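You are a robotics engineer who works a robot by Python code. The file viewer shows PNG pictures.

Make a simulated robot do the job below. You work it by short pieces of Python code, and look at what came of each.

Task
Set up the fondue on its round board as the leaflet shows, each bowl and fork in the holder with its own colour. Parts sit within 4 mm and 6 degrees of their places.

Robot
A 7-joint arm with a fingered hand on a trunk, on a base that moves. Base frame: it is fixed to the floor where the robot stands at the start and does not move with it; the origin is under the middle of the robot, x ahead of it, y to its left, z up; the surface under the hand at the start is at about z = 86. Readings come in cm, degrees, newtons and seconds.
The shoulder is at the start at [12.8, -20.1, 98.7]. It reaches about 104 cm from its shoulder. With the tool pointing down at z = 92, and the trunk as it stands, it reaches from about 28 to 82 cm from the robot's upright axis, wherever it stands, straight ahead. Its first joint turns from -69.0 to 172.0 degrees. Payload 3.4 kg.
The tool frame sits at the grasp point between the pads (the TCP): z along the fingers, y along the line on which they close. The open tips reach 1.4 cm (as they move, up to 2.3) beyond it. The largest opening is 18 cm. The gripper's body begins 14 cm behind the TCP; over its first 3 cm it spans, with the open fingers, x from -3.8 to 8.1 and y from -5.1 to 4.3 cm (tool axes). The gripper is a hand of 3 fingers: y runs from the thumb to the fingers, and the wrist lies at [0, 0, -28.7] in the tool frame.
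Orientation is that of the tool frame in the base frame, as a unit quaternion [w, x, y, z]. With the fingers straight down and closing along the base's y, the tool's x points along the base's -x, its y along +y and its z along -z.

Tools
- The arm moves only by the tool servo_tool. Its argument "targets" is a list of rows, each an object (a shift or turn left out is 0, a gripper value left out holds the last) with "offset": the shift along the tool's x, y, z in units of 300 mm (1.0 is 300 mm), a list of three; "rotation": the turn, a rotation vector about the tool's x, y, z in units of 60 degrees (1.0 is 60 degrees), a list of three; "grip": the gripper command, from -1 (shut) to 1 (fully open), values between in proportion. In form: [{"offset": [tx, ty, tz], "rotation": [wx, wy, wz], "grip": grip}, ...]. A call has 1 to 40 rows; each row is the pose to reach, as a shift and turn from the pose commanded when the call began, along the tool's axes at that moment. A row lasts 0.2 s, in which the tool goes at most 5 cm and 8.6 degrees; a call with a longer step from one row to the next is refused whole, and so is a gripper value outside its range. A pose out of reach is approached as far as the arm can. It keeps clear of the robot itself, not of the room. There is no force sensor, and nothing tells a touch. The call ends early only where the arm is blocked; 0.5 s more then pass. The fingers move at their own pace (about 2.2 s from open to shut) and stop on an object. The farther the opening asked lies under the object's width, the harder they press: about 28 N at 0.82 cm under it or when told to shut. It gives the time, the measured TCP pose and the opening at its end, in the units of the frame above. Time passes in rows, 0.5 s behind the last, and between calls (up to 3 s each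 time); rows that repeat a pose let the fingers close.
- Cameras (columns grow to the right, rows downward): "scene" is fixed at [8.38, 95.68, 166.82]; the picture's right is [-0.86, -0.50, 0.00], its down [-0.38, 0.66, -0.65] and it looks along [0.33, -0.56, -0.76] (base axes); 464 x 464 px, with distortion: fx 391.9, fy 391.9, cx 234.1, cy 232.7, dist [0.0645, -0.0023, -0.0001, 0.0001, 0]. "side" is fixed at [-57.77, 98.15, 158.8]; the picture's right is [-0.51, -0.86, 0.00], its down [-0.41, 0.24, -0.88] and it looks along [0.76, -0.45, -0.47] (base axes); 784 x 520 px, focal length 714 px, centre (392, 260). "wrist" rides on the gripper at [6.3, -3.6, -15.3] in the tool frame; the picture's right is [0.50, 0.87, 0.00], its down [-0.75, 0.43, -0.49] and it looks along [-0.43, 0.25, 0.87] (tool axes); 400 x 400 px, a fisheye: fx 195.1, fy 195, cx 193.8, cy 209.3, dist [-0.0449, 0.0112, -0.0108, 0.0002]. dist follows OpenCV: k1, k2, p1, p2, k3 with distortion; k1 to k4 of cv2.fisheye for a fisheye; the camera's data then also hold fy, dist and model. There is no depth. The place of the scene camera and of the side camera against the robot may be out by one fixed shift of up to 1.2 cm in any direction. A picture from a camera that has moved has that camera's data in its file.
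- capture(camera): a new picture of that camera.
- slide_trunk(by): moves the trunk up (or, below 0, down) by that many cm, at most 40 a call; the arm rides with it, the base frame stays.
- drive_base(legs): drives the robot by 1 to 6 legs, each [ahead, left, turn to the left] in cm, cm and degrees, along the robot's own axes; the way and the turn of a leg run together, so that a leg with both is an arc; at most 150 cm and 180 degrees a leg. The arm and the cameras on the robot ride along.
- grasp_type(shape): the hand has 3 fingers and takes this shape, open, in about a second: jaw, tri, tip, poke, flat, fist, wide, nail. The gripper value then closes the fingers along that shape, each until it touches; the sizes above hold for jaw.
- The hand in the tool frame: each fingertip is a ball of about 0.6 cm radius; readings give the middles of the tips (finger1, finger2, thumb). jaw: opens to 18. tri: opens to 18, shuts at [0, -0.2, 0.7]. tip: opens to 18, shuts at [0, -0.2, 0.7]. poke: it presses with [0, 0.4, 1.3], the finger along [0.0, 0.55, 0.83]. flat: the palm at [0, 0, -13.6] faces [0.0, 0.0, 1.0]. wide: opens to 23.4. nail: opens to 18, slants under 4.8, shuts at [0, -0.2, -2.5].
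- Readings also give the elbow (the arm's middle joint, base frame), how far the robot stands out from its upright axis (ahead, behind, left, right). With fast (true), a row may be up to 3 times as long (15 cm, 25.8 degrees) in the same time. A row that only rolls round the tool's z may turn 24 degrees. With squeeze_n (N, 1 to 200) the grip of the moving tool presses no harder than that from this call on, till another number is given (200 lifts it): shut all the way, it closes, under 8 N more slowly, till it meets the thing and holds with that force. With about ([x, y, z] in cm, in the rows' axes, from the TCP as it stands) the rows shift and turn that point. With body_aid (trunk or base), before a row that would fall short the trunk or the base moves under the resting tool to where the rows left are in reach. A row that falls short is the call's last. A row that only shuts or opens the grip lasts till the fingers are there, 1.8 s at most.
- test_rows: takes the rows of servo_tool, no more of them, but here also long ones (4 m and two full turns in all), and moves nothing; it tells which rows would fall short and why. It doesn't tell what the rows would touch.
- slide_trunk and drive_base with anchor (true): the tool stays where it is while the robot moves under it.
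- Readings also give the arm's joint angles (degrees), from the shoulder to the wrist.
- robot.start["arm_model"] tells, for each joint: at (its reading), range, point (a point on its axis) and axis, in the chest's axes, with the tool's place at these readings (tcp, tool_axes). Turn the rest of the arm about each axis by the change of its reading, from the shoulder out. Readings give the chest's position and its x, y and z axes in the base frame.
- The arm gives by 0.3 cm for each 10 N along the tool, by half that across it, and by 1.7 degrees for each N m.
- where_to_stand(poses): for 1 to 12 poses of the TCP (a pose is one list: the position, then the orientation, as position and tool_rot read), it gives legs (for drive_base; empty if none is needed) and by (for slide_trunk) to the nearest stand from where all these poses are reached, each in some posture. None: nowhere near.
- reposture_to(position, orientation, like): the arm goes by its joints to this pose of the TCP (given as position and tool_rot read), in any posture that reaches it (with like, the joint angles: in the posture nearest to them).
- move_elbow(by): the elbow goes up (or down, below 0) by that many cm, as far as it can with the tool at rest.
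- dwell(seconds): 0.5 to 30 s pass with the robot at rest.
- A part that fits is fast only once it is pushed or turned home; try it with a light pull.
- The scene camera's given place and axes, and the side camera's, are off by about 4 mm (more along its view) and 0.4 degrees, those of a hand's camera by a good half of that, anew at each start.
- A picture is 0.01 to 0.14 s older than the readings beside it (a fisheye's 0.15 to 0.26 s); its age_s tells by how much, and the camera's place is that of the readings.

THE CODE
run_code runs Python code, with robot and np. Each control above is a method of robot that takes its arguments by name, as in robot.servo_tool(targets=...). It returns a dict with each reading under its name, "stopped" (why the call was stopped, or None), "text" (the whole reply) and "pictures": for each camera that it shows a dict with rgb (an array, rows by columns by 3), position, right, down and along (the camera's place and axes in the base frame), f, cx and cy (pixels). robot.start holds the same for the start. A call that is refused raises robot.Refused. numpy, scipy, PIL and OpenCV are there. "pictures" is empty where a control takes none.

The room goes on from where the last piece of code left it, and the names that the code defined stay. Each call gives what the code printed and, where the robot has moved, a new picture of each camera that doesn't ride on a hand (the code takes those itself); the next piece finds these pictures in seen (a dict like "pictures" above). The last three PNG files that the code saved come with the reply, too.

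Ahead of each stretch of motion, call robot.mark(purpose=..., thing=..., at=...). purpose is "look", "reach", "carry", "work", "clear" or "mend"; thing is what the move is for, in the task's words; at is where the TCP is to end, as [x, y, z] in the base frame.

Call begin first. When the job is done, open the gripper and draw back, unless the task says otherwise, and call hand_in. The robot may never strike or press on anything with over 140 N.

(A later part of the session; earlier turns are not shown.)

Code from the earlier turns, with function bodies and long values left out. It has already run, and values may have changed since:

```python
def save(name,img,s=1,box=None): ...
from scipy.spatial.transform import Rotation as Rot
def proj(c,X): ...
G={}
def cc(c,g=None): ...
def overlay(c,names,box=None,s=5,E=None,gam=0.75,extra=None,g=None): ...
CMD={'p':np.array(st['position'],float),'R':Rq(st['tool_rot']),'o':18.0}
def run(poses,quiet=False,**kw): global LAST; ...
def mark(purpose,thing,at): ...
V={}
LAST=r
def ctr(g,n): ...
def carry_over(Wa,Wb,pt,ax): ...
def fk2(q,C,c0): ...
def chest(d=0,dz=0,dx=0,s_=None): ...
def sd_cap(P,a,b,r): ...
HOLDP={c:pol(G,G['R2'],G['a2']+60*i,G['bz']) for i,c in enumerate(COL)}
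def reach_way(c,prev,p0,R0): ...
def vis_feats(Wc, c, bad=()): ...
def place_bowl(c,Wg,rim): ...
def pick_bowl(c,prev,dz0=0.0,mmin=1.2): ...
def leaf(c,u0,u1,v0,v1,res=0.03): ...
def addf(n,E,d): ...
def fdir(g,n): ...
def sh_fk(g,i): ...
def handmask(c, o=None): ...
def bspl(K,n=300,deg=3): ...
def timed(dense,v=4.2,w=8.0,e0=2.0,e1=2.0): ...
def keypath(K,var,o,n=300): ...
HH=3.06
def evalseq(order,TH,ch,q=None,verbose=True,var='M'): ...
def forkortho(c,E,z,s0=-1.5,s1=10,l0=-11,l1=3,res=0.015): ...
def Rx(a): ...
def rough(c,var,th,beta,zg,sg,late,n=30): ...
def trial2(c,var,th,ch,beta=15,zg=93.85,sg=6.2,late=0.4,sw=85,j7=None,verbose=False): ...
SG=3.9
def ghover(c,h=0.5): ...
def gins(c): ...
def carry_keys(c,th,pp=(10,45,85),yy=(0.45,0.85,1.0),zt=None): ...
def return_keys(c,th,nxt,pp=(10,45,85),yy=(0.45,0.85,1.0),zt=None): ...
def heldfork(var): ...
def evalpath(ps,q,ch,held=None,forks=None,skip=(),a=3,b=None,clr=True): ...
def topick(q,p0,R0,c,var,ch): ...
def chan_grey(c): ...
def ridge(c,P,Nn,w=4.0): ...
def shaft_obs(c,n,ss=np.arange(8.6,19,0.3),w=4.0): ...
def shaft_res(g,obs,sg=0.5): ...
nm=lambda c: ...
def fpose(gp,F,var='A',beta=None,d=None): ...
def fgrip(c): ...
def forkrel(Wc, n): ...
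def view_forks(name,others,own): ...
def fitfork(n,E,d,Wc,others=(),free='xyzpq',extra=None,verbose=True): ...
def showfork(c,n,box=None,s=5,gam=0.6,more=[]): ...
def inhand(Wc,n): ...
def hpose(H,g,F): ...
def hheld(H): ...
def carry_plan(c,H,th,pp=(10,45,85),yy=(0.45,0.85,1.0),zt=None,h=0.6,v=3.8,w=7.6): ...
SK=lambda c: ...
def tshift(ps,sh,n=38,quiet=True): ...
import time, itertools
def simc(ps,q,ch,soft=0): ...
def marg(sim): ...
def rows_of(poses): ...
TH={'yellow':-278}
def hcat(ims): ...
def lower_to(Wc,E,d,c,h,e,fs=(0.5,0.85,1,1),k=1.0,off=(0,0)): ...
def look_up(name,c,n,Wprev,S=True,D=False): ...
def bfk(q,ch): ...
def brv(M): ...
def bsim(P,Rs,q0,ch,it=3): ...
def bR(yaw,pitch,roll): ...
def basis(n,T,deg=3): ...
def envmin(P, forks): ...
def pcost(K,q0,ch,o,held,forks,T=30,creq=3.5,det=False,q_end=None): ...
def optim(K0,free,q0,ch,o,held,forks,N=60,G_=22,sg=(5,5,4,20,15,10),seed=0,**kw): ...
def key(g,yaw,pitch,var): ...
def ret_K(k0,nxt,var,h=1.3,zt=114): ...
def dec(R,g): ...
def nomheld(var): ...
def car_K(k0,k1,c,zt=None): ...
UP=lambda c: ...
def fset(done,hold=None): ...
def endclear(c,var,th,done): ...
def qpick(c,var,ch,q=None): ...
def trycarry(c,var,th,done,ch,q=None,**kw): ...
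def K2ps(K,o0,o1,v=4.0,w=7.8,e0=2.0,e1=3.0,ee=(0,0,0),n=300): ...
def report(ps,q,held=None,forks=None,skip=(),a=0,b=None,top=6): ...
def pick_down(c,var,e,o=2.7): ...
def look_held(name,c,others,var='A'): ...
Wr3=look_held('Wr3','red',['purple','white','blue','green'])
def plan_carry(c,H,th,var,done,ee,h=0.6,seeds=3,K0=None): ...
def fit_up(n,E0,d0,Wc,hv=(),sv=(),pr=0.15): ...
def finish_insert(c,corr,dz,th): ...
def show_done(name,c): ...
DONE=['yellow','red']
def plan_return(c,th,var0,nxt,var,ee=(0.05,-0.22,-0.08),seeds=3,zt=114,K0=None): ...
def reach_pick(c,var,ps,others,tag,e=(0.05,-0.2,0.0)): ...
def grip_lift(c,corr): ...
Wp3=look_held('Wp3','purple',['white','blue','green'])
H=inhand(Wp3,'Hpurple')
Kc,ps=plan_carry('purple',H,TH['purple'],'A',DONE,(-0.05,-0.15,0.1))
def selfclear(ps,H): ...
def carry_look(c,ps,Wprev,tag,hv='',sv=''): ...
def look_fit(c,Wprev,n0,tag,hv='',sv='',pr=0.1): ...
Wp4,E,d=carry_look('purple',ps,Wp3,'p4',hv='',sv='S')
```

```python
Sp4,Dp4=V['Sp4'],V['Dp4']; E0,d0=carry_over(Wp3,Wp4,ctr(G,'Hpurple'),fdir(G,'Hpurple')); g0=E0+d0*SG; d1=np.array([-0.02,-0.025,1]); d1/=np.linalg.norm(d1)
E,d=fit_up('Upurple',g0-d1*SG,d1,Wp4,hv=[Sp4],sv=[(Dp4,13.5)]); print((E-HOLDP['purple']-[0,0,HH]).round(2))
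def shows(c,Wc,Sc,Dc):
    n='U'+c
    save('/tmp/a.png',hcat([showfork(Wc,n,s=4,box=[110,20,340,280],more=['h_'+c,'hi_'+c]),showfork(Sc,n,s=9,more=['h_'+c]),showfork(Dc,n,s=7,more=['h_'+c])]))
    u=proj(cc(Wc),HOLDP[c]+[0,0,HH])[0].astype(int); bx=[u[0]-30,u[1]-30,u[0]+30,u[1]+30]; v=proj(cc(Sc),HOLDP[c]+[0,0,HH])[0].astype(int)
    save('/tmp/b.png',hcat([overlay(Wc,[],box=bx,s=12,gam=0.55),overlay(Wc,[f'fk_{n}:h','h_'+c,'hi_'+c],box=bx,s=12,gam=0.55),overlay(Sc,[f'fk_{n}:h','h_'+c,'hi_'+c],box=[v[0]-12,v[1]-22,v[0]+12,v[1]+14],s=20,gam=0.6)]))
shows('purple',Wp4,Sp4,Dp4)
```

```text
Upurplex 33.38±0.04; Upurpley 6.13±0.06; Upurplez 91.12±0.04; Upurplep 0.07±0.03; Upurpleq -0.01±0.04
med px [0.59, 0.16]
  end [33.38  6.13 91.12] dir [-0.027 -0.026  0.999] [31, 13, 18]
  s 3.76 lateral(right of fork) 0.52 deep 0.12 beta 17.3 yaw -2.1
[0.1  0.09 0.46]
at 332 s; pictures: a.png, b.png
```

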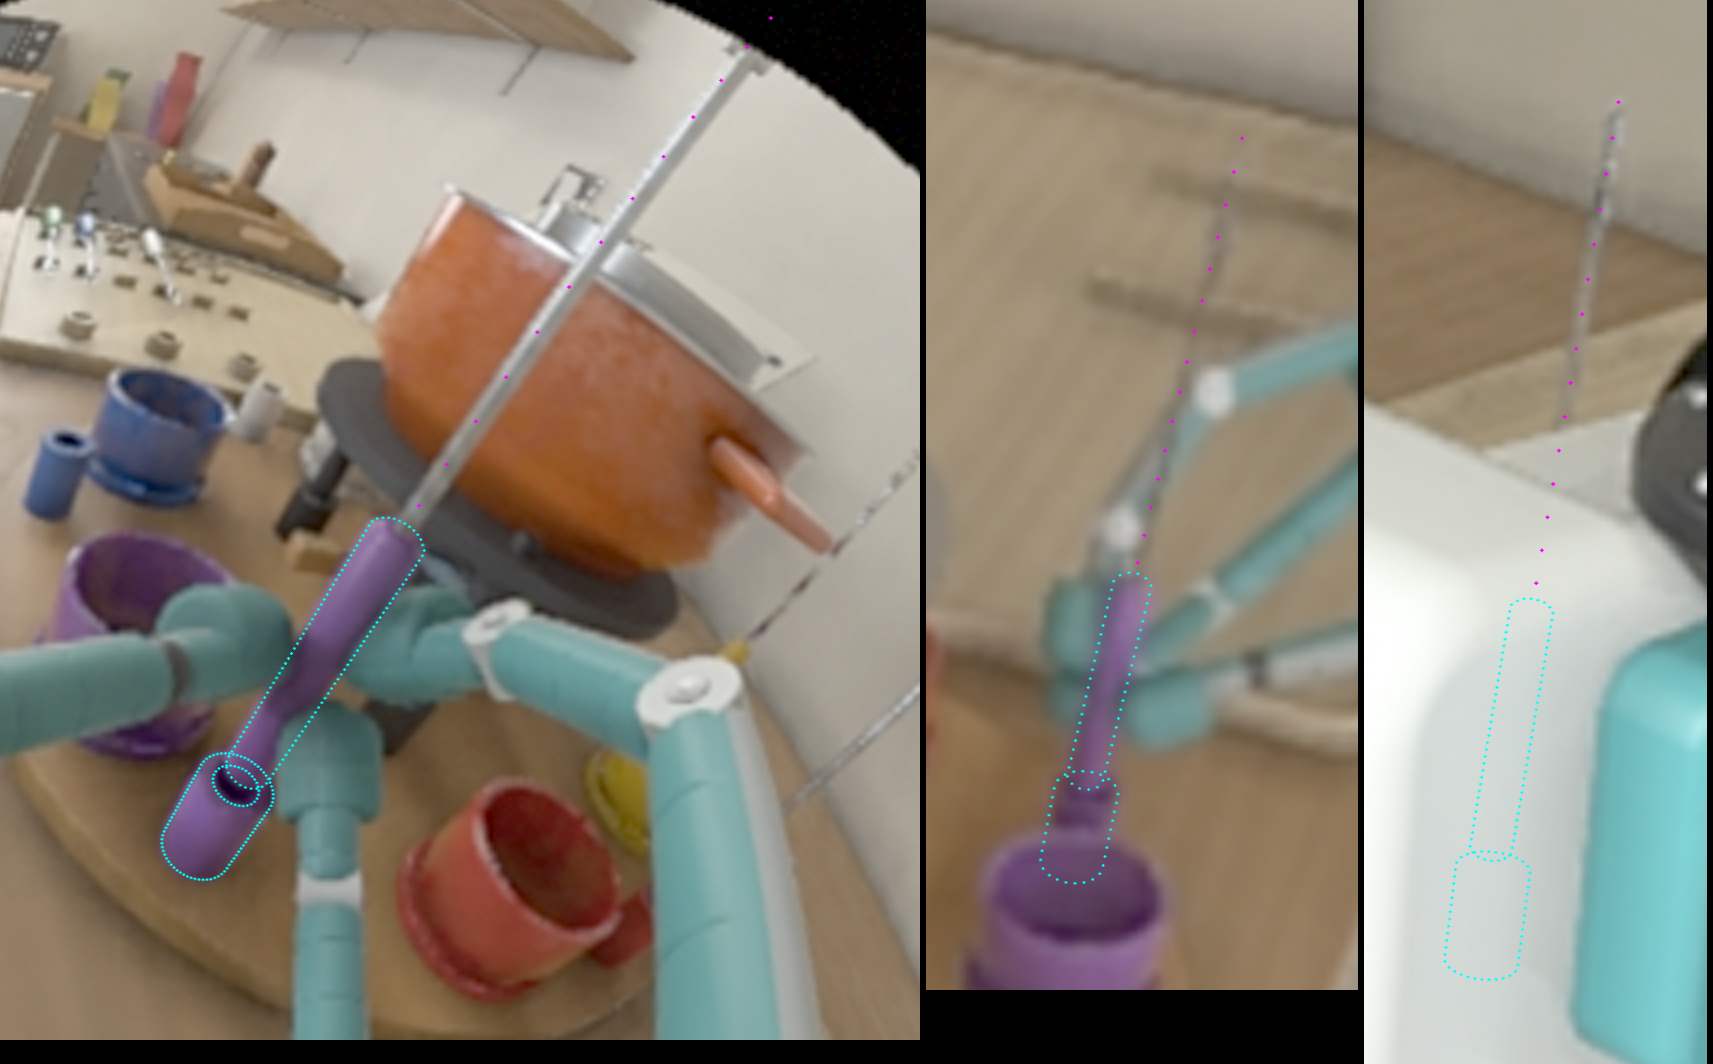

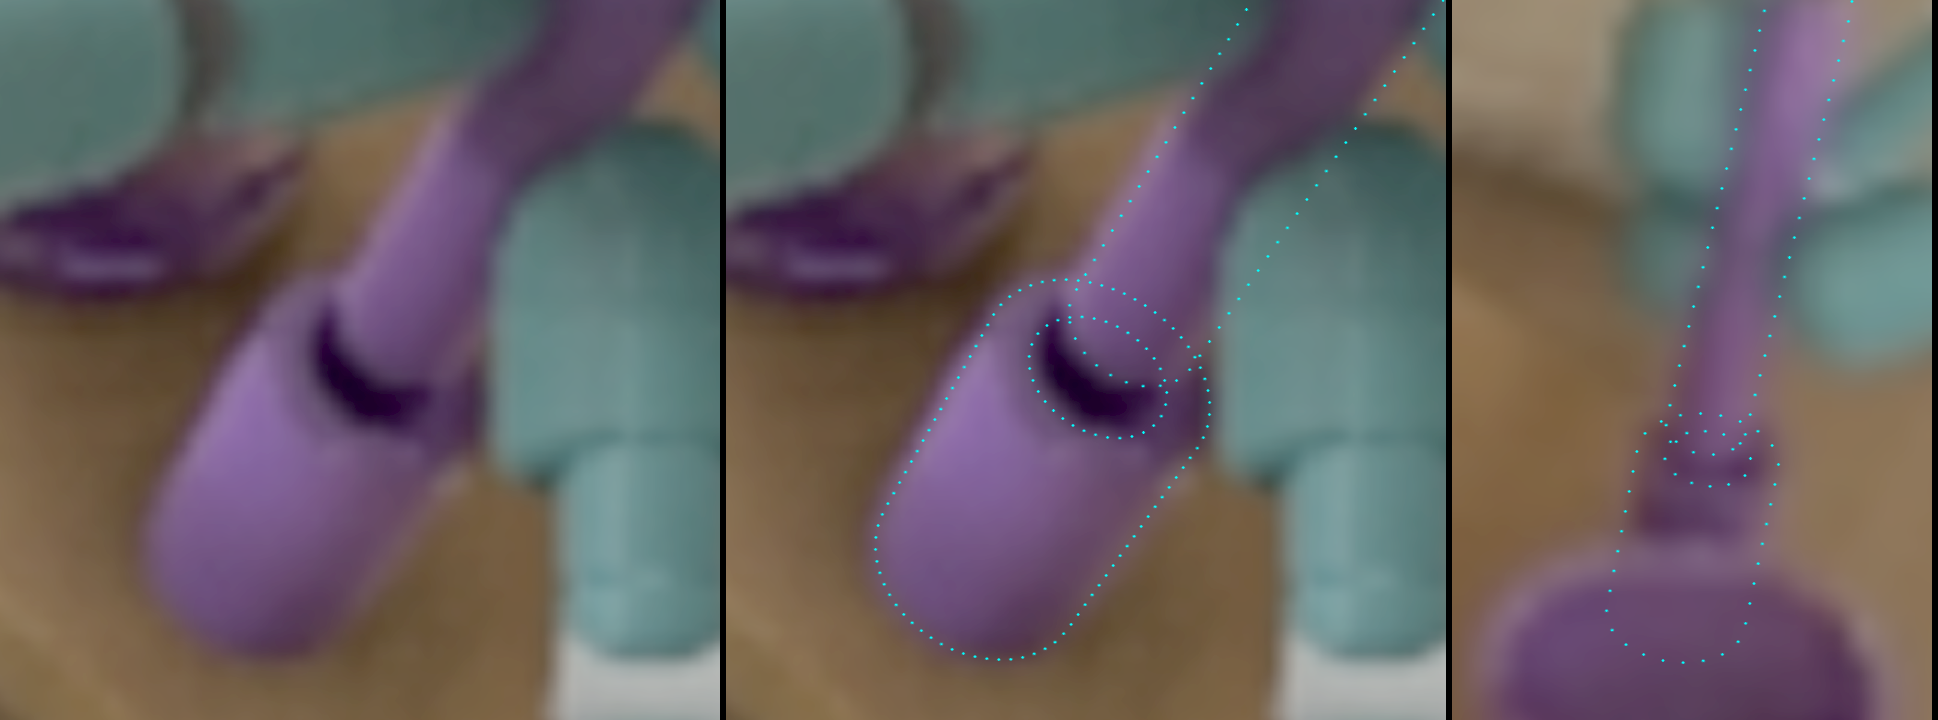

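```python
def look_fit(c,Wprev,n0,tag,hv='',sv={},pr=0.1,tilt=(0,0,0)):
    Wc,Sc,Dc,E0,d0=look_up(tag,c,n0,Wprev); vs=dict(S=Sc,D=Dc); n='U'+c; g0=E0+d0*SG; d0=d0+np.array(tilt); d0/=np.linalg.norm(d0)
    E,d=fit_up(n,g0-d0*SG,d0,Wc,hv=[vs[k] for k in hv],sv=[(vs[k],s0) for k,s0 in sv.items()],pr=pr); print('  end off',(E-HOLDP[c]-[0,0,HH]).round(2),'grip point off',(E+d*SG-HOLDP[c])[:2].round(2))
    shows(c,Wc,Sc,Dc); return Wc,E,d
r=run(lower_to(Wp4,E,d,'purple',0.15,(-0.04,-0.19,0.1),k=0.9))
Wp5,E,d=look_fit('purple',Wp4,'Upurple','p5',hv='S',sv={'D':13.5})
```

```text
move [ 0.01 -0.02 -0.44]
t 333.3 stop None pos [33.63, 5.41, 94.86] err [ 0.06 -0.07  0.17] rot err [-0.12 -0.31 -0.12] open 1.78
   q [72.6, 98.1, -109.8, 97.6, -2.9, 62.4, 145.1] elbow [-8.39, -16.18, 121.25] chest [-7.05, 41.64, 121.89] tips [[0.78, 0.5, 0.62], [-0.83, 0.39, 0.5], [-0.04, -1.53, 0.65]]
Wp5 6 rms 0.32 [-0.01, -0.02, -0.01, -0.01, -0.07, -0.08] tcp [33.57  5.33 94.86] cmd [33.57  5.48 94.69]
  carry [33.32  6.08 90.88] [-0.003 -0.002  1.   ]
Upurplex 33.32±0.04; Upurpley 6.03±0.06; Upurplez 90.87±0.04; Upurplep -0.05±0.03; Upurpleq 0.18±0.04
med px [0.71, 0.29]
  end [33.32  6.03 90.87] dir [0.002 0.016 1.   ] [30, 16, 16]
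  s 3.77 lateral(right of fork) 0.50 deep 0.09 beta 16.2 yaw -2.2
  end off [ 0.05 -0.02  0.22] grip point off [0.06 0.05]
at 333 s; pictures: scene, side, a.png, b.png
```

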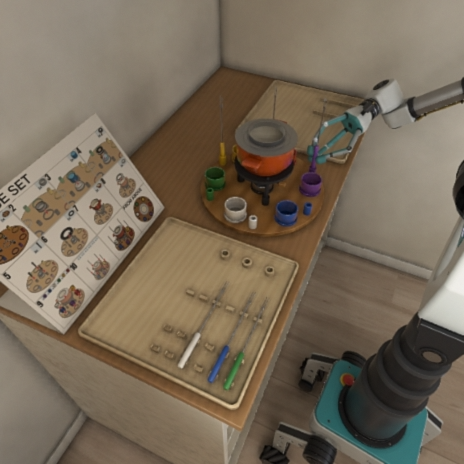

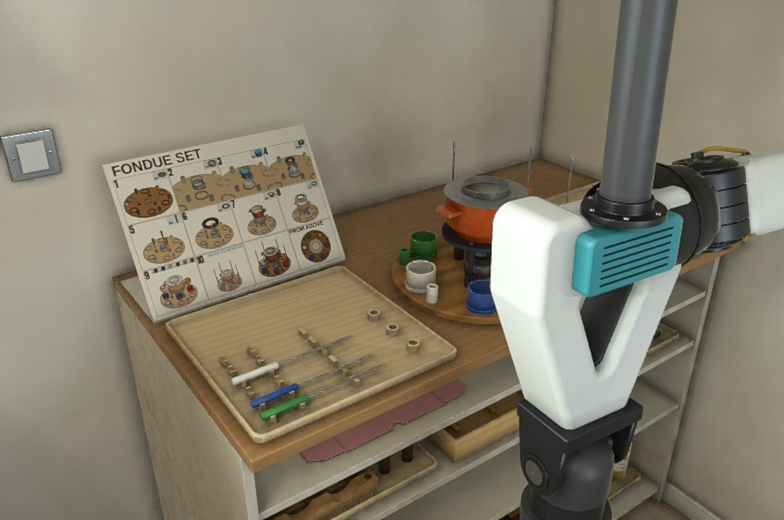

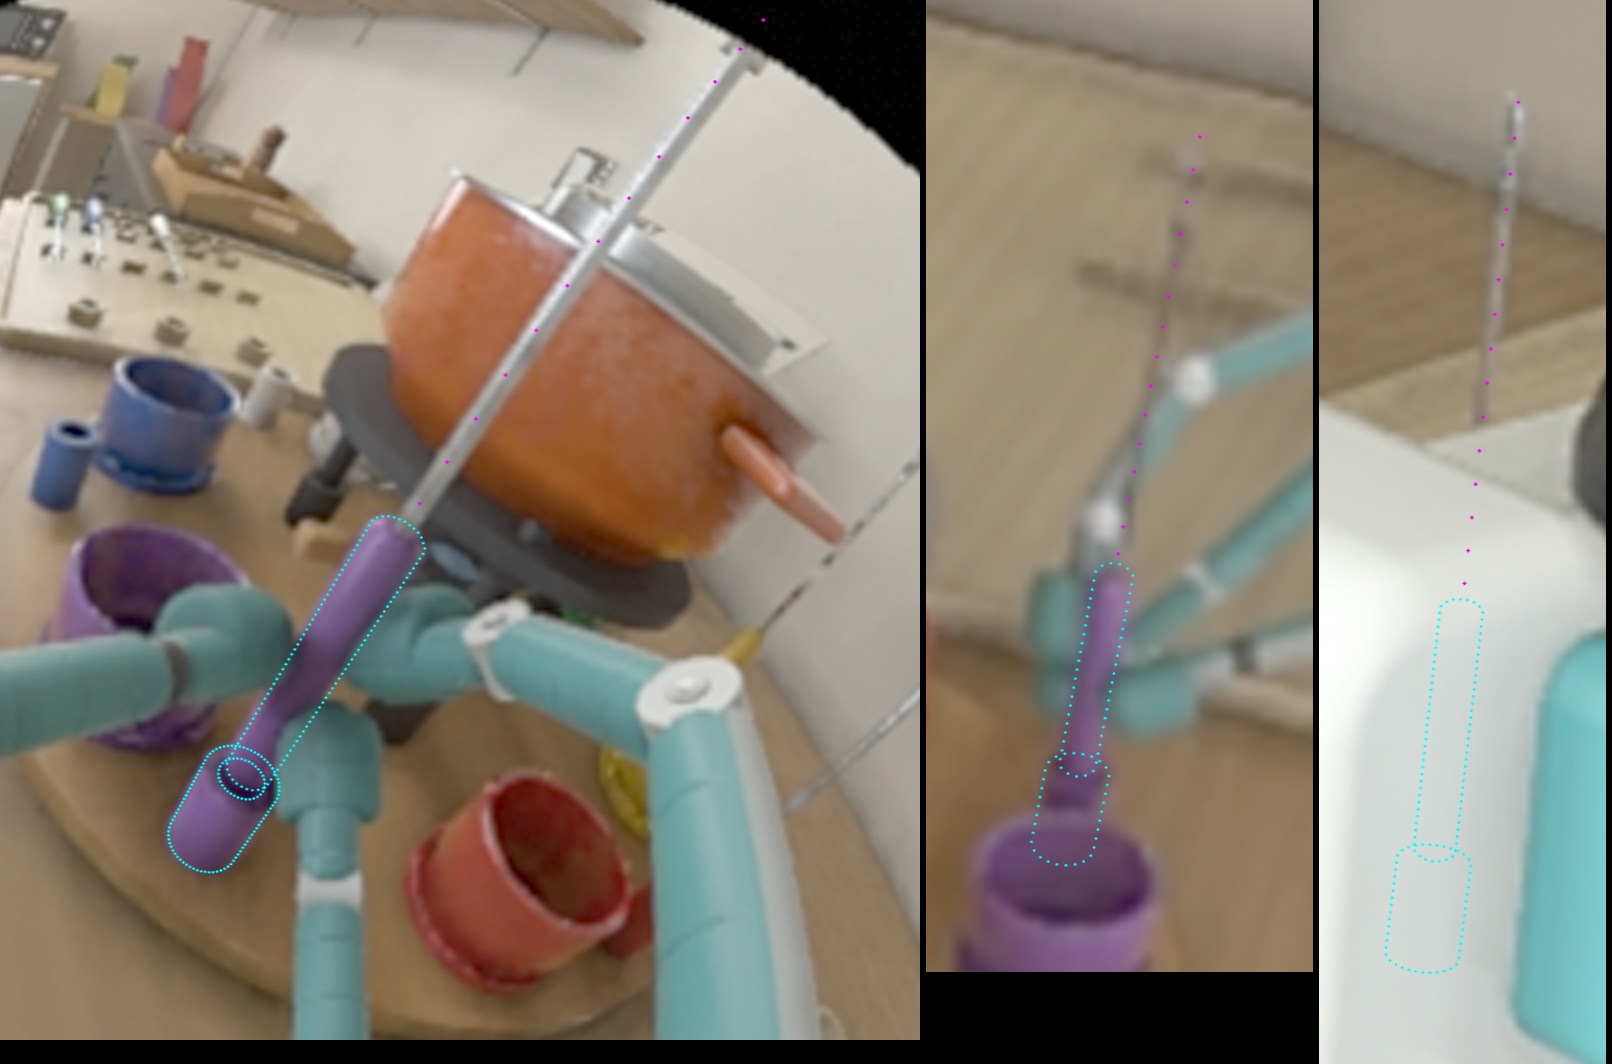

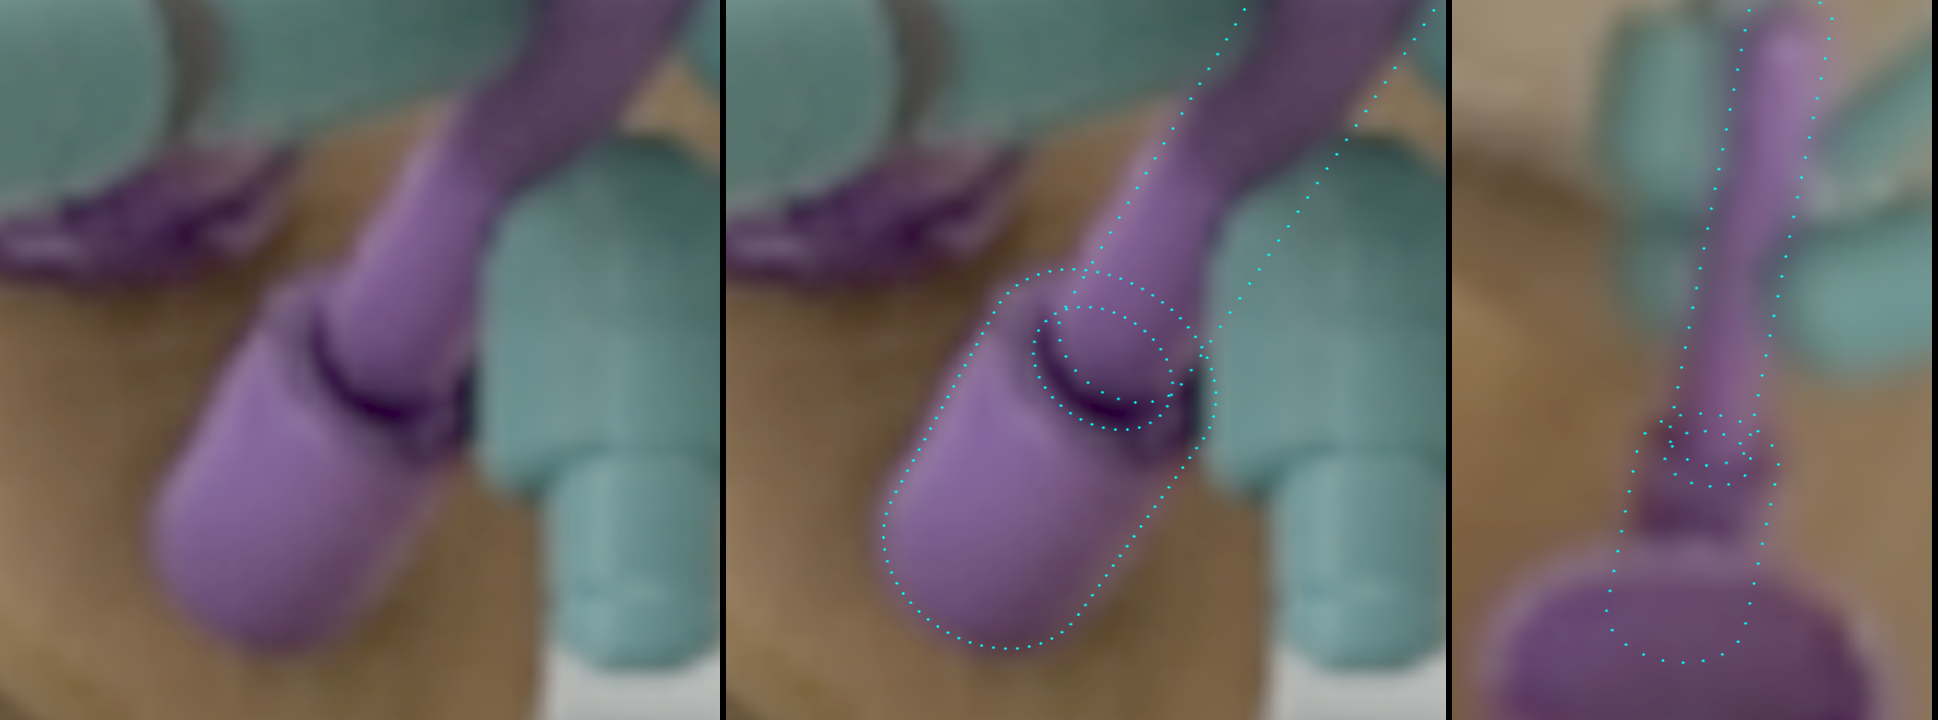

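```python
p0=CMD['p'].copy(); R_=CMD['R']
r=run([(p0+[-0.02,-0.02,-z],R_,0.0) for z in (0.2,0.45,0.7,0.9)])
Wp6,E,d=look_fit('purple',Wp5,'Upurple','p6',hv='S',sv={'D':14})
```

```text
t 334.5 stop None pos [33.62, 5.27, 93.88] err [ 0.07 -0.19  0.09] rot err [-0.12 -0.31 -0.12] open 1.78
   q [72.0, 97.5, -110.4, 97.1, -2.2, 62.3, 143.7] elbow [-7.86, -16.05, 121.37] chest [-7.05, 41.64, 121.89] tips [[0.78, 0.5, 0.62], [-0.83, 0.39, 0.5], [-0.04, -1.53, 0.65]]
Wp6 5 rms 0.37 [-0.01, 0.02, 0.07, -0.05, -0.09, -0.12] tcp [33.55  5.27 94.02] cmd [33.55  5.46 93.79]
  carry [33.31  5.97 90.04] [0.002 0.017 1.   ]
Upurplex 33.39±0.04; Upurpley 6.08±0.06; Upurplez 90.02±0.04; Upurplep 0.07±0.03; Upurpleq -0.07±0.04
med px [0.73, 0.47]
  end [33.39  6.08 90.02] dir [-0.005  0.01   1.   ] [30, 18, 15]
  s 3.78 lateral(right of fork) 0.48 deep -0.02 beta 16.7 yaw -2.4
  end off [ 0.12  0.04 -0.63] grip point off [0.1  0.08]
at 335 s; pictures: scene, side, a.png, b.png
```

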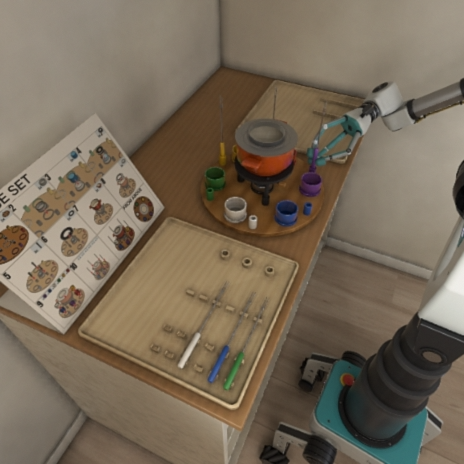

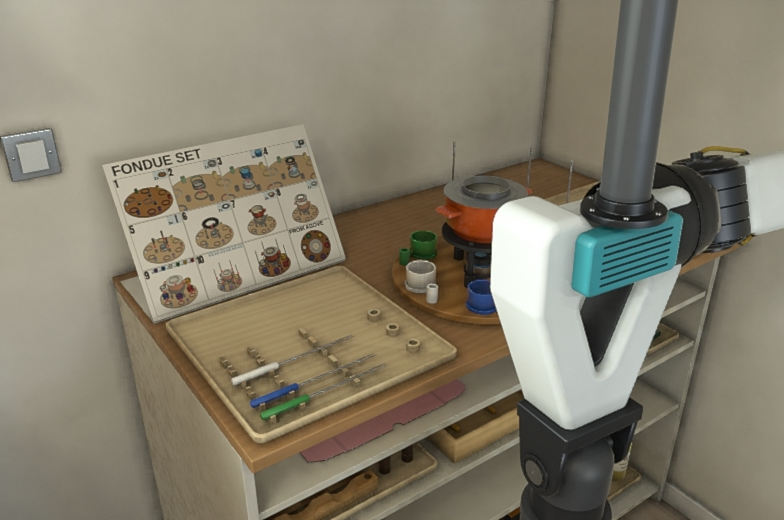

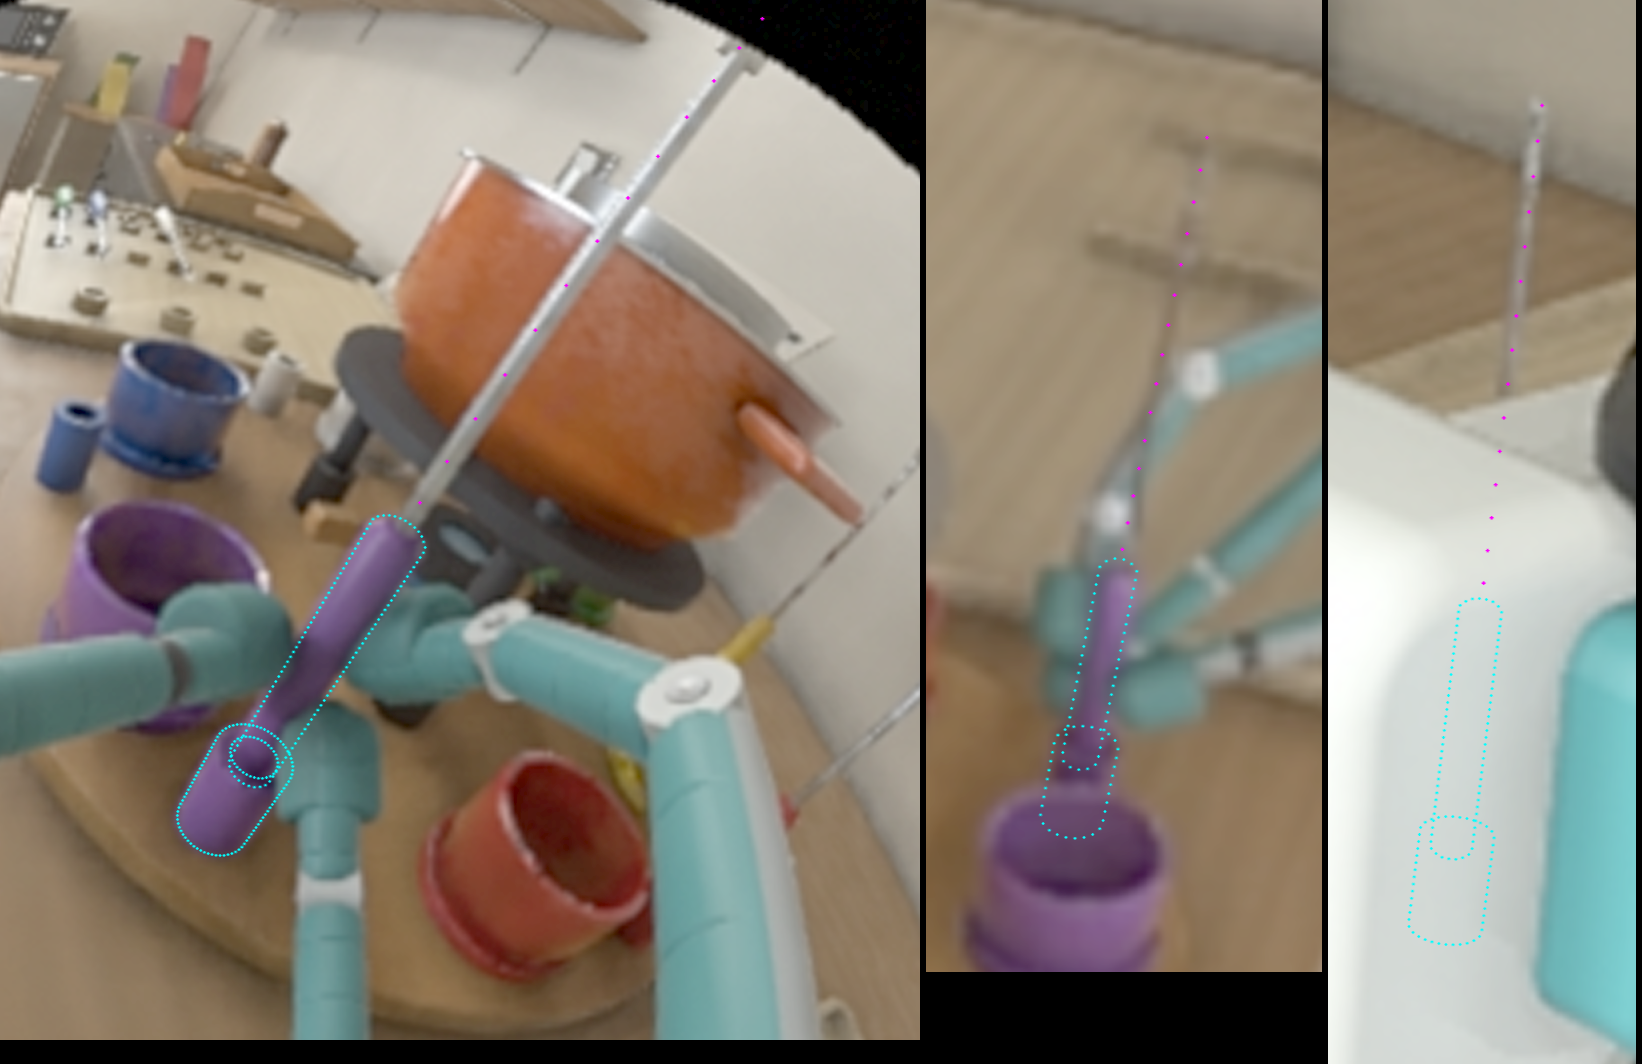

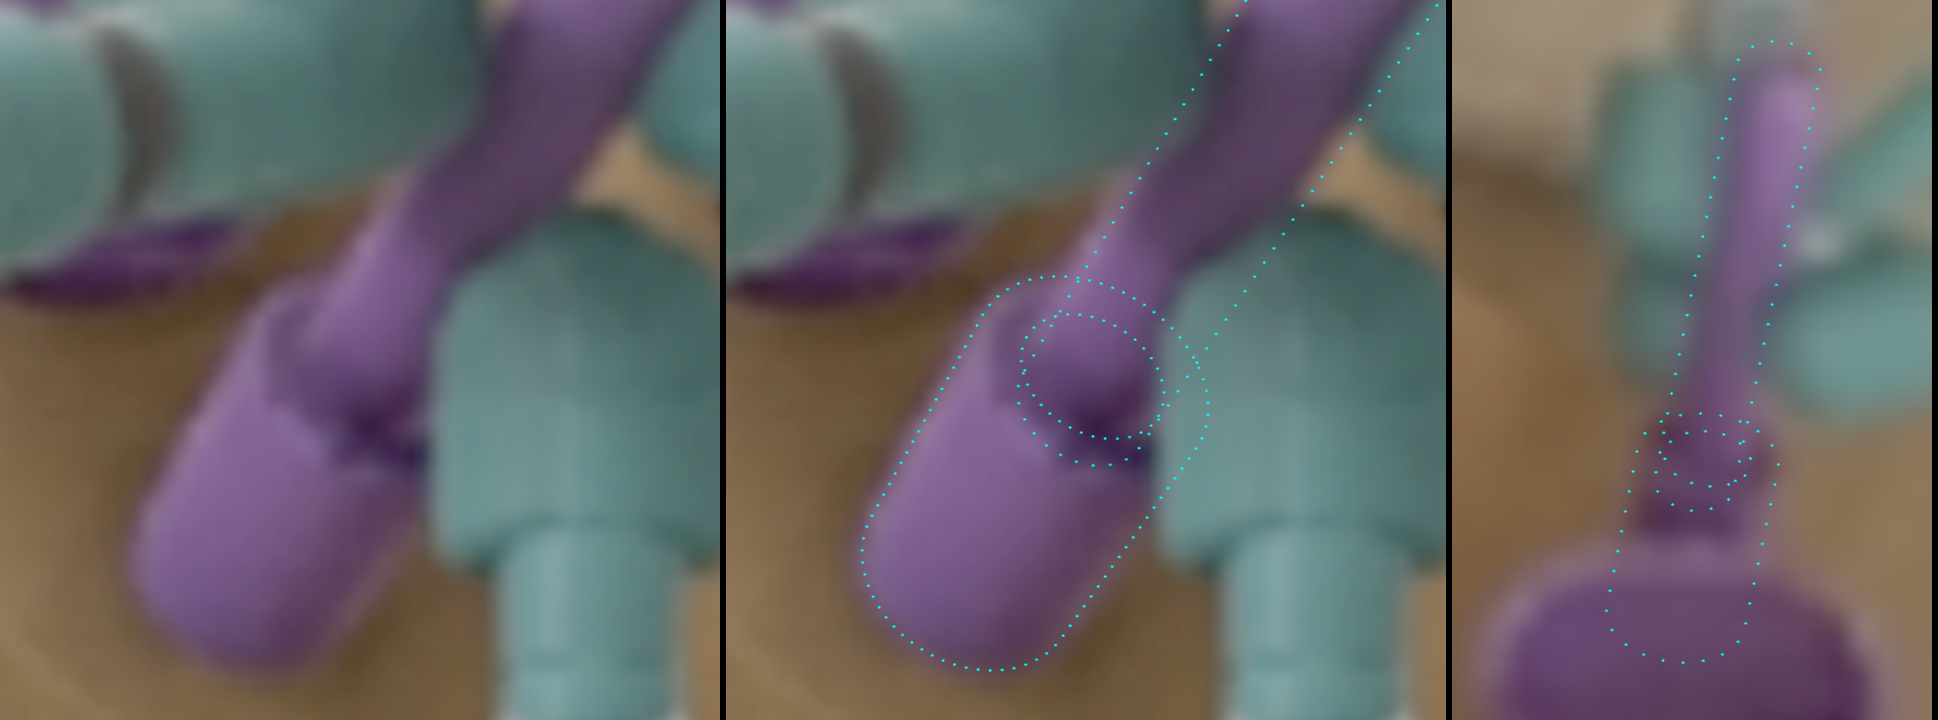

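```python
r=finish_insert('purple',(-0.02,0.0),1.0,TH['purple'])
Wp7,Sp7,Dp7=show_done('p7','purple')
```

```text
t 335.7 stop None pos [33.56, 5.34, 92.83] err [ 0.03 -0.12  0.04] rot err [-0.02 -0.13  0.03] open 1.78
   q [71.2, 96.6, -111.3, 96.2, -1.1, 62.4, 141.9] elbow [-7.2, -15.94, 121.25] chest [-7.04, 41.64, 121.89] tips [[0.78, 0.5, 0.62], [-0.83, 0.39, 0.5], [-0.04, -1.53, 0.65]]
t 336.7 stop None pos [33.52, 5.23, 93.18] err [-0.01 -0.23  0.19] rot err [-0.07 -0.06  0.07] open 2.49
   q [71.3, 96.7, -110.9, 96.4, -1.3, 62.3, 142.4] elbow [-7.41, -16.17, 121.23] chest [-7.05, 41.65, 121.89] tips [[1.3, 0.67, 0.58], [-1.3, 0.65, 0.63], [0.03, -1.8, 0.75]]
Wp7 4 rms 0.32 [0.01, -0.03, -0.03, 0.03, -0.03, -0.01] tcp [33.56  5.17 93.12] cmd [33.53  5.46 92.99]
at 337 s; pictures: scene, side, a.png
```

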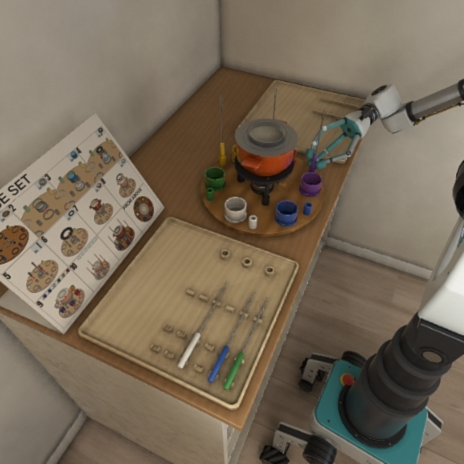

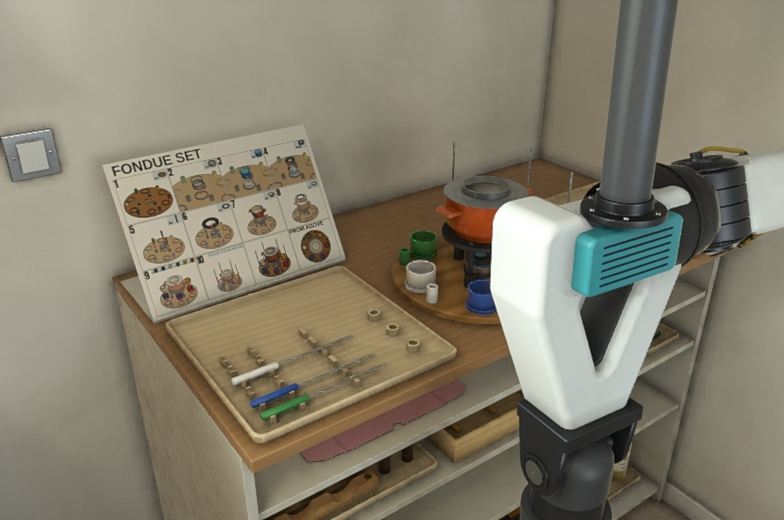

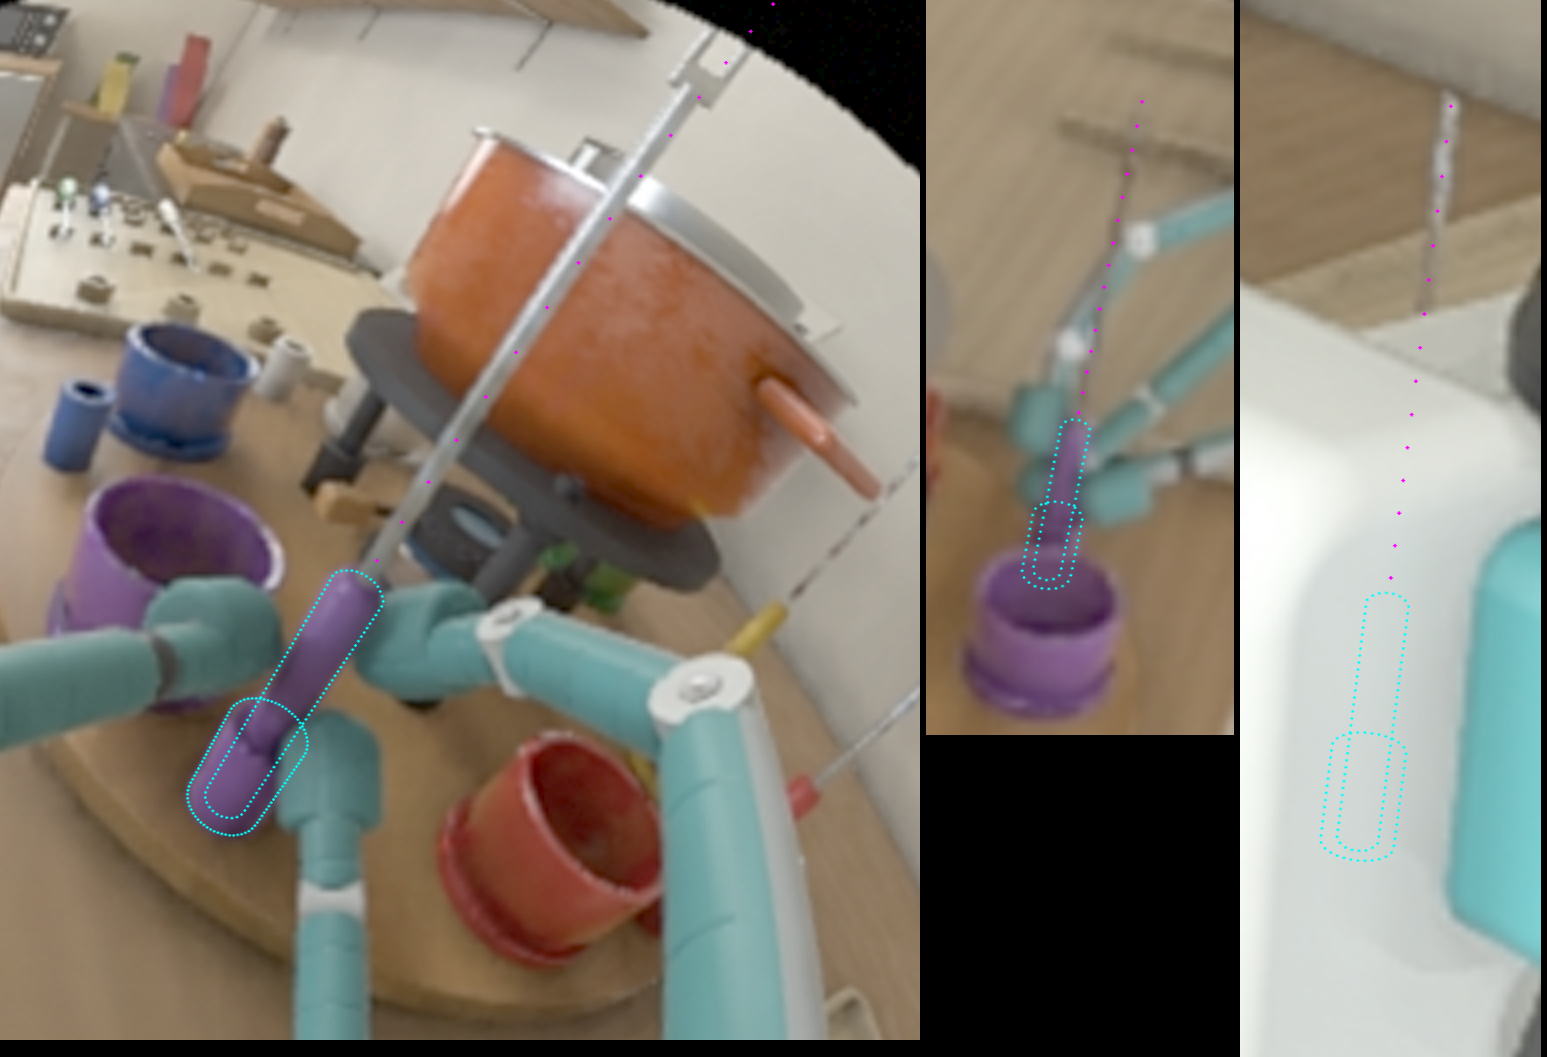

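```python
DONE=['yellow','red','purple']
for th in (-40,-50,-60,-66,-72): print(th,endclear('green','A',th,DONE)[1])
for th in (-30,-45,-60,-75): print('blue',th,endclear('blue','A',th,DONE+['green'])[1])
t0=time.time(); qp=np.array([90,-3,-93,86,-88,72,84.])
for d,dx in [(0,0),(0,-8),(6,-12)]:
    print('stand',d,dx); ch=chest(d,0,dx)
    trycarry('green','A',-62,DONE,ch,q=qp,G_=16)
    trycarry('blue','A',-60,DONE+['green'],ch,q=qp,G_=16)
    trycarry('blue','A',-40,DONE+['green'],ch,q=qp,G_=16)
    trycarry('white','A',-35,DONE+['green','blue'],ch,q=qp,G_=16)
print(time.time()-t0)
```

```text
-40 f2-bwhite -2.6@1; f2-board 1.4@1
-50 f2-bwhite -1.0@1; f2-board 1.4@1
-60 f2-bwhite 0.5@1; f2-board 1.4@1
-66 f2-bwhite 1.3@1; f2-board 1.5@1
-72 f2-board 1.7@1; f2-bwhite 2.0@1
blue -30 th-bblue 1.6@1; f2-board 2.4@1
blue -45 th-bblue 1.2@1; f2-board 2.5@1
blue -60 th-bblue 1.0@1; f2-counter 2.4@1
blue -75 th-bblue 1.0@1; f2-board 2.3@1
stand 0 0
green A -62 cost 29 rows 14 len 54 turn 95 m 6(J6) viol 0.0 jr 7 err 0.0 q [106, -10, -135, 74, -110, 108, 50] | f2-bwhite 0.8@1; f2-board 1.4@1
blue A -60 cost 59 rows 16 len 58 turn 117 m 4(J6) viol 0.0 jr 8 err 0.0 q [111, -12, -139, 122, -90, 111, 98] | th-bblue 1.0@1; f2-counter 2.4@1
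blue A -40 cost 175 rows 16 len 54 turn 120 m -8(J4) viol 0.0 jr 9 err 0.0 q [109, -18, -142, 136, -102, 113, 106] | th-bblue 1.3@1; f2-board 2.5@1
white A -35 cost 45 rows 14 len 45 turn 103 m 5(J6) viol 0.0 jr 9 err 0.0 q [114, -17, -134, 117, -111, 110, 78] | f2-board 1.8@1; f2-counter 2.4@1
stand 0 -8
green A -62 cost 20 rows 13 len 53 turn 95 m 11(J2) viol 0.0 jr 7 err 0.0 q [101, -12, -135, 56, -116, 103, 38] | f2-bwhite 0.8@1; f2-board 1.4@1
blue A -60 cost 51 rows 16 len 57 turn 106 m 3(J6) viol 0.0 jr 6 err 0.0 q [112, -5, -138, 114, -100, 112, 83] | th-bblue 1.0@1; f2-counter 2.4@1
blue A -40 cost 109 rows 16 len 54 turn 105 m -2(J4) viol 0.0 jr 7 err 0.0 q [112, -6, -141, 130, -115, 113, 87] | th-bblue 1.3@1; f2-board 2.5@1
white A -35 cost 24 rows 14 len 42 turn 103 m 8(J6) viol 0.0 jr 7 err 0.0 q [113, -10, -134, 109, -120, 107, 65] | f2-board 1.8@1; f2-counter 2.4@1
stand 6 -12
green A -62 cost 20 rows 13 len 53 turn 93 m 12(J3) viol 0.0 jr 7 err 0.0 q [100, -6, -135, 53, -122, 98, 33] | f2-bwhite 0.8@1; f2-board 1.4@1
blue A -60 cost 50 rows 17 len 54 turn 106 m 4(J6) viol 0.0 jr 7 err 0.0 q [112, 6, -140, 114, -111, 111, 75] | th-bblue 1.0@1; f2-counter 2.4@1
blue A -40 cost 118 rows 16 len 56 turn 107 m -3(J4) viol 0.0 jr 10 err 0.0 q [114, 8, -144, 131, -129, 112, 77] | th-bblue 1.3@1; f2-board 2.5@1
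white A -35 cost 20 rows 14 len 42 turn 103 m 11(J3) viol 0.0 jr 8 err 0.0 q [113, 1, -136, 111, -130, 104, 60] | f2-board 1.8@1; f2-counter 2.4@1
52.165817737579346
at 337 s; pictures: none, as the robot has not moved
```

```python
def chestz(dz,dx=0,d=0):
    C,c0=chest(d,0,dx); pit={0:0,8:-2.3,15:-3.0}[dz]; return Rot.from_euler('y',pit,degrees=True).as_matrix()@C,c0+[pit*0.42,0,dz]
t0=time.time()
for dz,dx in [(8,0),(15,0),(8,-8)]:
    print('stand',dz,dx); ch=chestz(dz,dx)
    trycarry('green','A',-68,DONE,ch,q=qp,G_=16)
    trycarry('blue','A',-60,DONE+['green'],ch,q=qp,G_=16)
    trycarry('white','A',-35,DONE+['green','blue'],ch,q=qp,G_=16)
for qq in ([115,-3,-112,86,-75,62,84.],[130,-3,-122,86,-65,55,84.]):
    ch=chest(); q_=qpick('blue','A',ch,np.array(qq)); print('elbow',q_.round(),fk2(q_,*ch)[2][3].round())
    trycarry('green','A',-68,DONE,ch,q=np.array(qq),G_=16)
    trycarry('blue','A',-60,DONE+['green'],ch,q=np.array(qq),G_=16)
    trycarry('white','A',-35,DONE+['green','blue'],ch,q=np.array(qq),G_=16)
print(time.time()-t0)
```

```text
stand 8 0
green A -68 cost 32 rows 15 len 54 turn 99 m 7(J6) viol 0.0 jr 11 err 0.0 q [91, -14, -137, 56, -113, 108, 48] | f2-bwhite 1.5@1; f2-board 1.6@1
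blue A -60 cost 63 rows 14 len 53 turn 96 m 2(J3) viol 0.0 jr 8 err 0.0 q [97, -13, -145, 113, -98, 111, 98] | th-bblue 1.0@1; f2-counter 2.4@1
white A -35 cost 55 rows 14 len 43 turn 103 m 3(J6) viol 0.0 jr 8 err 0.0 q [99, -17, -140, 109, -119, 112, 79] | f2-board 1.8@1; f2-counter 2.4@1
stand 15 0
green A -68 cost 33 rows 17 len 56 turn 113 m 8(J2) viol 0.0 jr 12 err 0.0 q [79, -15, -136, 44, -121, 106, 46] | f2-bwhite 1.5@1; f2-board 1.6@1
blue A -60 cost 82 rows 14 len 53 turn 94 m -0(J3) viol 0.0 jr 8 err 0.0 q [85, -12, -147, 103, -105, 113, 97] | th-bblue 1.0@1; f2-counter 2.4@1
white A -35 cost 69 rows 15 len 44 turn 108 m 1(J6) viol 0.0 jr 7 err 0.0 q [86, -16, -143, 101, -128, 114, 76] | f2-board 1.8@1; f2-counter 2.4@1
stand 8 -8
green A -68 cost 34 rows 17 len 56 turn 125 m 6(J2) viol 0.0 jr 12 err 0.0 q [82, -17, -130, 31, -128, 102, 31] | f2-bwhite 1.5@1; f2-board 1.6@1
blue A -60 cost 53 rows 14 len 54 turn 96 m 4(J3) viol 0.0 jr 8 err 0.0 q [99, -7, -143, 105, -106, 111, 84] | th-bblue 1.0@1; f2-counter 2.4@1
white A -35 cost 27 rows 14 len 43 turn 103 m 8(J3) viol 0.0 jr 7 err 0.0 q [99, -11, -139, 101, -127, 107, 67] | f2-board 1.8@1; f2-counter 2.4@1
elbow [ 106.   -7. -111.   91.  -75.   53.   87.] [ 32.  29. 129.]
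green A -68 cost 38 rows 18 len 58 turn 122 m 7(J6) viol 0.0 jr 11 err 0.0 q [105, -13, -139, 66, -104, 108, 49] | f2-bwhite 1.5@1; f2-board 1.6@1
blue A -60 cost 53 rows 17 len 59 turn 117 m 5(J4) viol 0.0 jr 7 err 0.0 q [114, -15, -141, 122, -88, 106, 98] | th-bblue 1.0@1; f2-counter 2.4@1
white A -35 cost 45 rows 16 len 48 turn 119 m 4(J2) viol 0.0 jr 11 err 0.0 q [116, -19, -135, 117, -109, 108, 79] | f2-board 1.8@1; f2-counter 2.4@1
elbow [ 114.  -10. -120.   92.  -64.   44.   83.] [ 30.  31. 134.]
green A -68 cost 42 rows 21 len 61 turn 148 m 7(J6) viol 0.0 jr 12 err 0.0 q [105, -14, -139, 66, -104, 108, 49] | f2-bwhite 1.5@1; f2-board 1.6@1
blue A -60 cost 67 rows 26 len 73 turn 182 m 5(J4) viol 0.0 jr 9 err 0.0 q [114, -15, -141, 122, -88, 106, 98] | th-bblue 1.0@1; f2-counter 2.4@1
white A -35 cost 52 rows 20 len 51 turn 148 m 4(J2) viol 0.0 jr 12 err 0.0 q [116, -19, -135, 117, -109, 108, 79] | f2-board 1.8@1; f2-counter 2.4@1
68.78527784347534
at 337 s; pictures: none, as the robot has not moved
```

```python
qn=np.array(LAST['joint angles']); k0=np.r_[CMD['p'],dec(CMD['R'],np.array([TH['purple'],87,0.]))]
def Kp(K,n):
    B=basis(len(K),n+1)@K; Rs=bR(B[:,3],B[:,4],B[:,5]); return [(B[i,:3],Rs[i],2.7) for i in range(1,n+1)]
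def chain(ps):
    t=robot.test_rows(targets=rows_of(ps))['text']; return 'OK' if t.startswith('every row') else t.split('\n')[0][:260]
KR,s,qe,_=optim(ret_K(k0,'green','A',zt=108),[2,3,4,5],qn,chest(),2.7,None,fset(DONE),G_=25,sg=(4,4,3,15,12,6)); print(s); print(KR.round())
for c,th,dn in [('green',-68,[]),('blue',-60,['green']),('blue',-70,['green']),('white',-38,['green','blue'])]:
    K,qq,_=trycarry(c,'A',th,DONE+dn,chest(),q=qe,G_=20)
    e=key(gins(c),th,87,'A'); print('   ',chain(Kp(KR,18)+Kp(K,18)+[(e[:3],bR(*e[3:]),2.7)]))
```

```text
cost 47 rows 29 len 83 turn 219 m 12(J4) viol 0.3 jr 10 err 0.0 q [87, -4, -90, 96, -97, 76, 94]
[[  34.    5.   93. -292.   88.    2.]
 [  32.    3.   94. -292.   88.    2.]
 [  32.   -1.   96. -279.   84.   -6.]
 [  17.   12.  104. -247.   69.  -19.]
 [  21.   35.  103. -192.   45.  -24.]
 [  23.   55.   98. -134.   19.  -13.]
 [  23.   69.   94.  -85.    0.    0.]
 [  23.   69.   90.  -85.    0.    0.]]
green A -68 cost 47 rows 14 len 54 turn 95 m 2(J6) viol 0.0 jr 7 err 0.0 q [102, -10, -132, 67, -111, 113, 48] | f2-bwhite 1.5@1; f2-board 1.6@1
    OK
blue A -60 cost 67 rows 19 len 65 turn 134 m 5(J4) viol 0.0 jr 8 err 0.0 q [112, -13, -139, 122, -90, 109, 98] | th-bblue 1.0@1; f2-counter 2.4@1
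    would fall short: row 27, 28 (row 27: the arm would meet the robot's body; short by 1.2 cm and 3.0 degrees; another posture of the arm reaches the last pose; with body_aid the robot looks for a place from which the rows are in reach)
blue A -70 cost 60 rows 20 len 65 turn 135 m 4(J6) viol 0.0 jr 8 err 0.0 q [111, -10, -139, 115, -85, 111, 95] | th-bblue 1.0@1; f2-board 2.4@1
    OK
white A -38 cost 57 rows 15 len 53 turn 107 m 1(J6) viol 0.0 jr 8 err 0.0 q [111, -15, -132, 115, -111, 114, 76] | f2-board 1.8@1; f2-counter 2.4@1
    OK
at 337 s; pictures: scene, side
```

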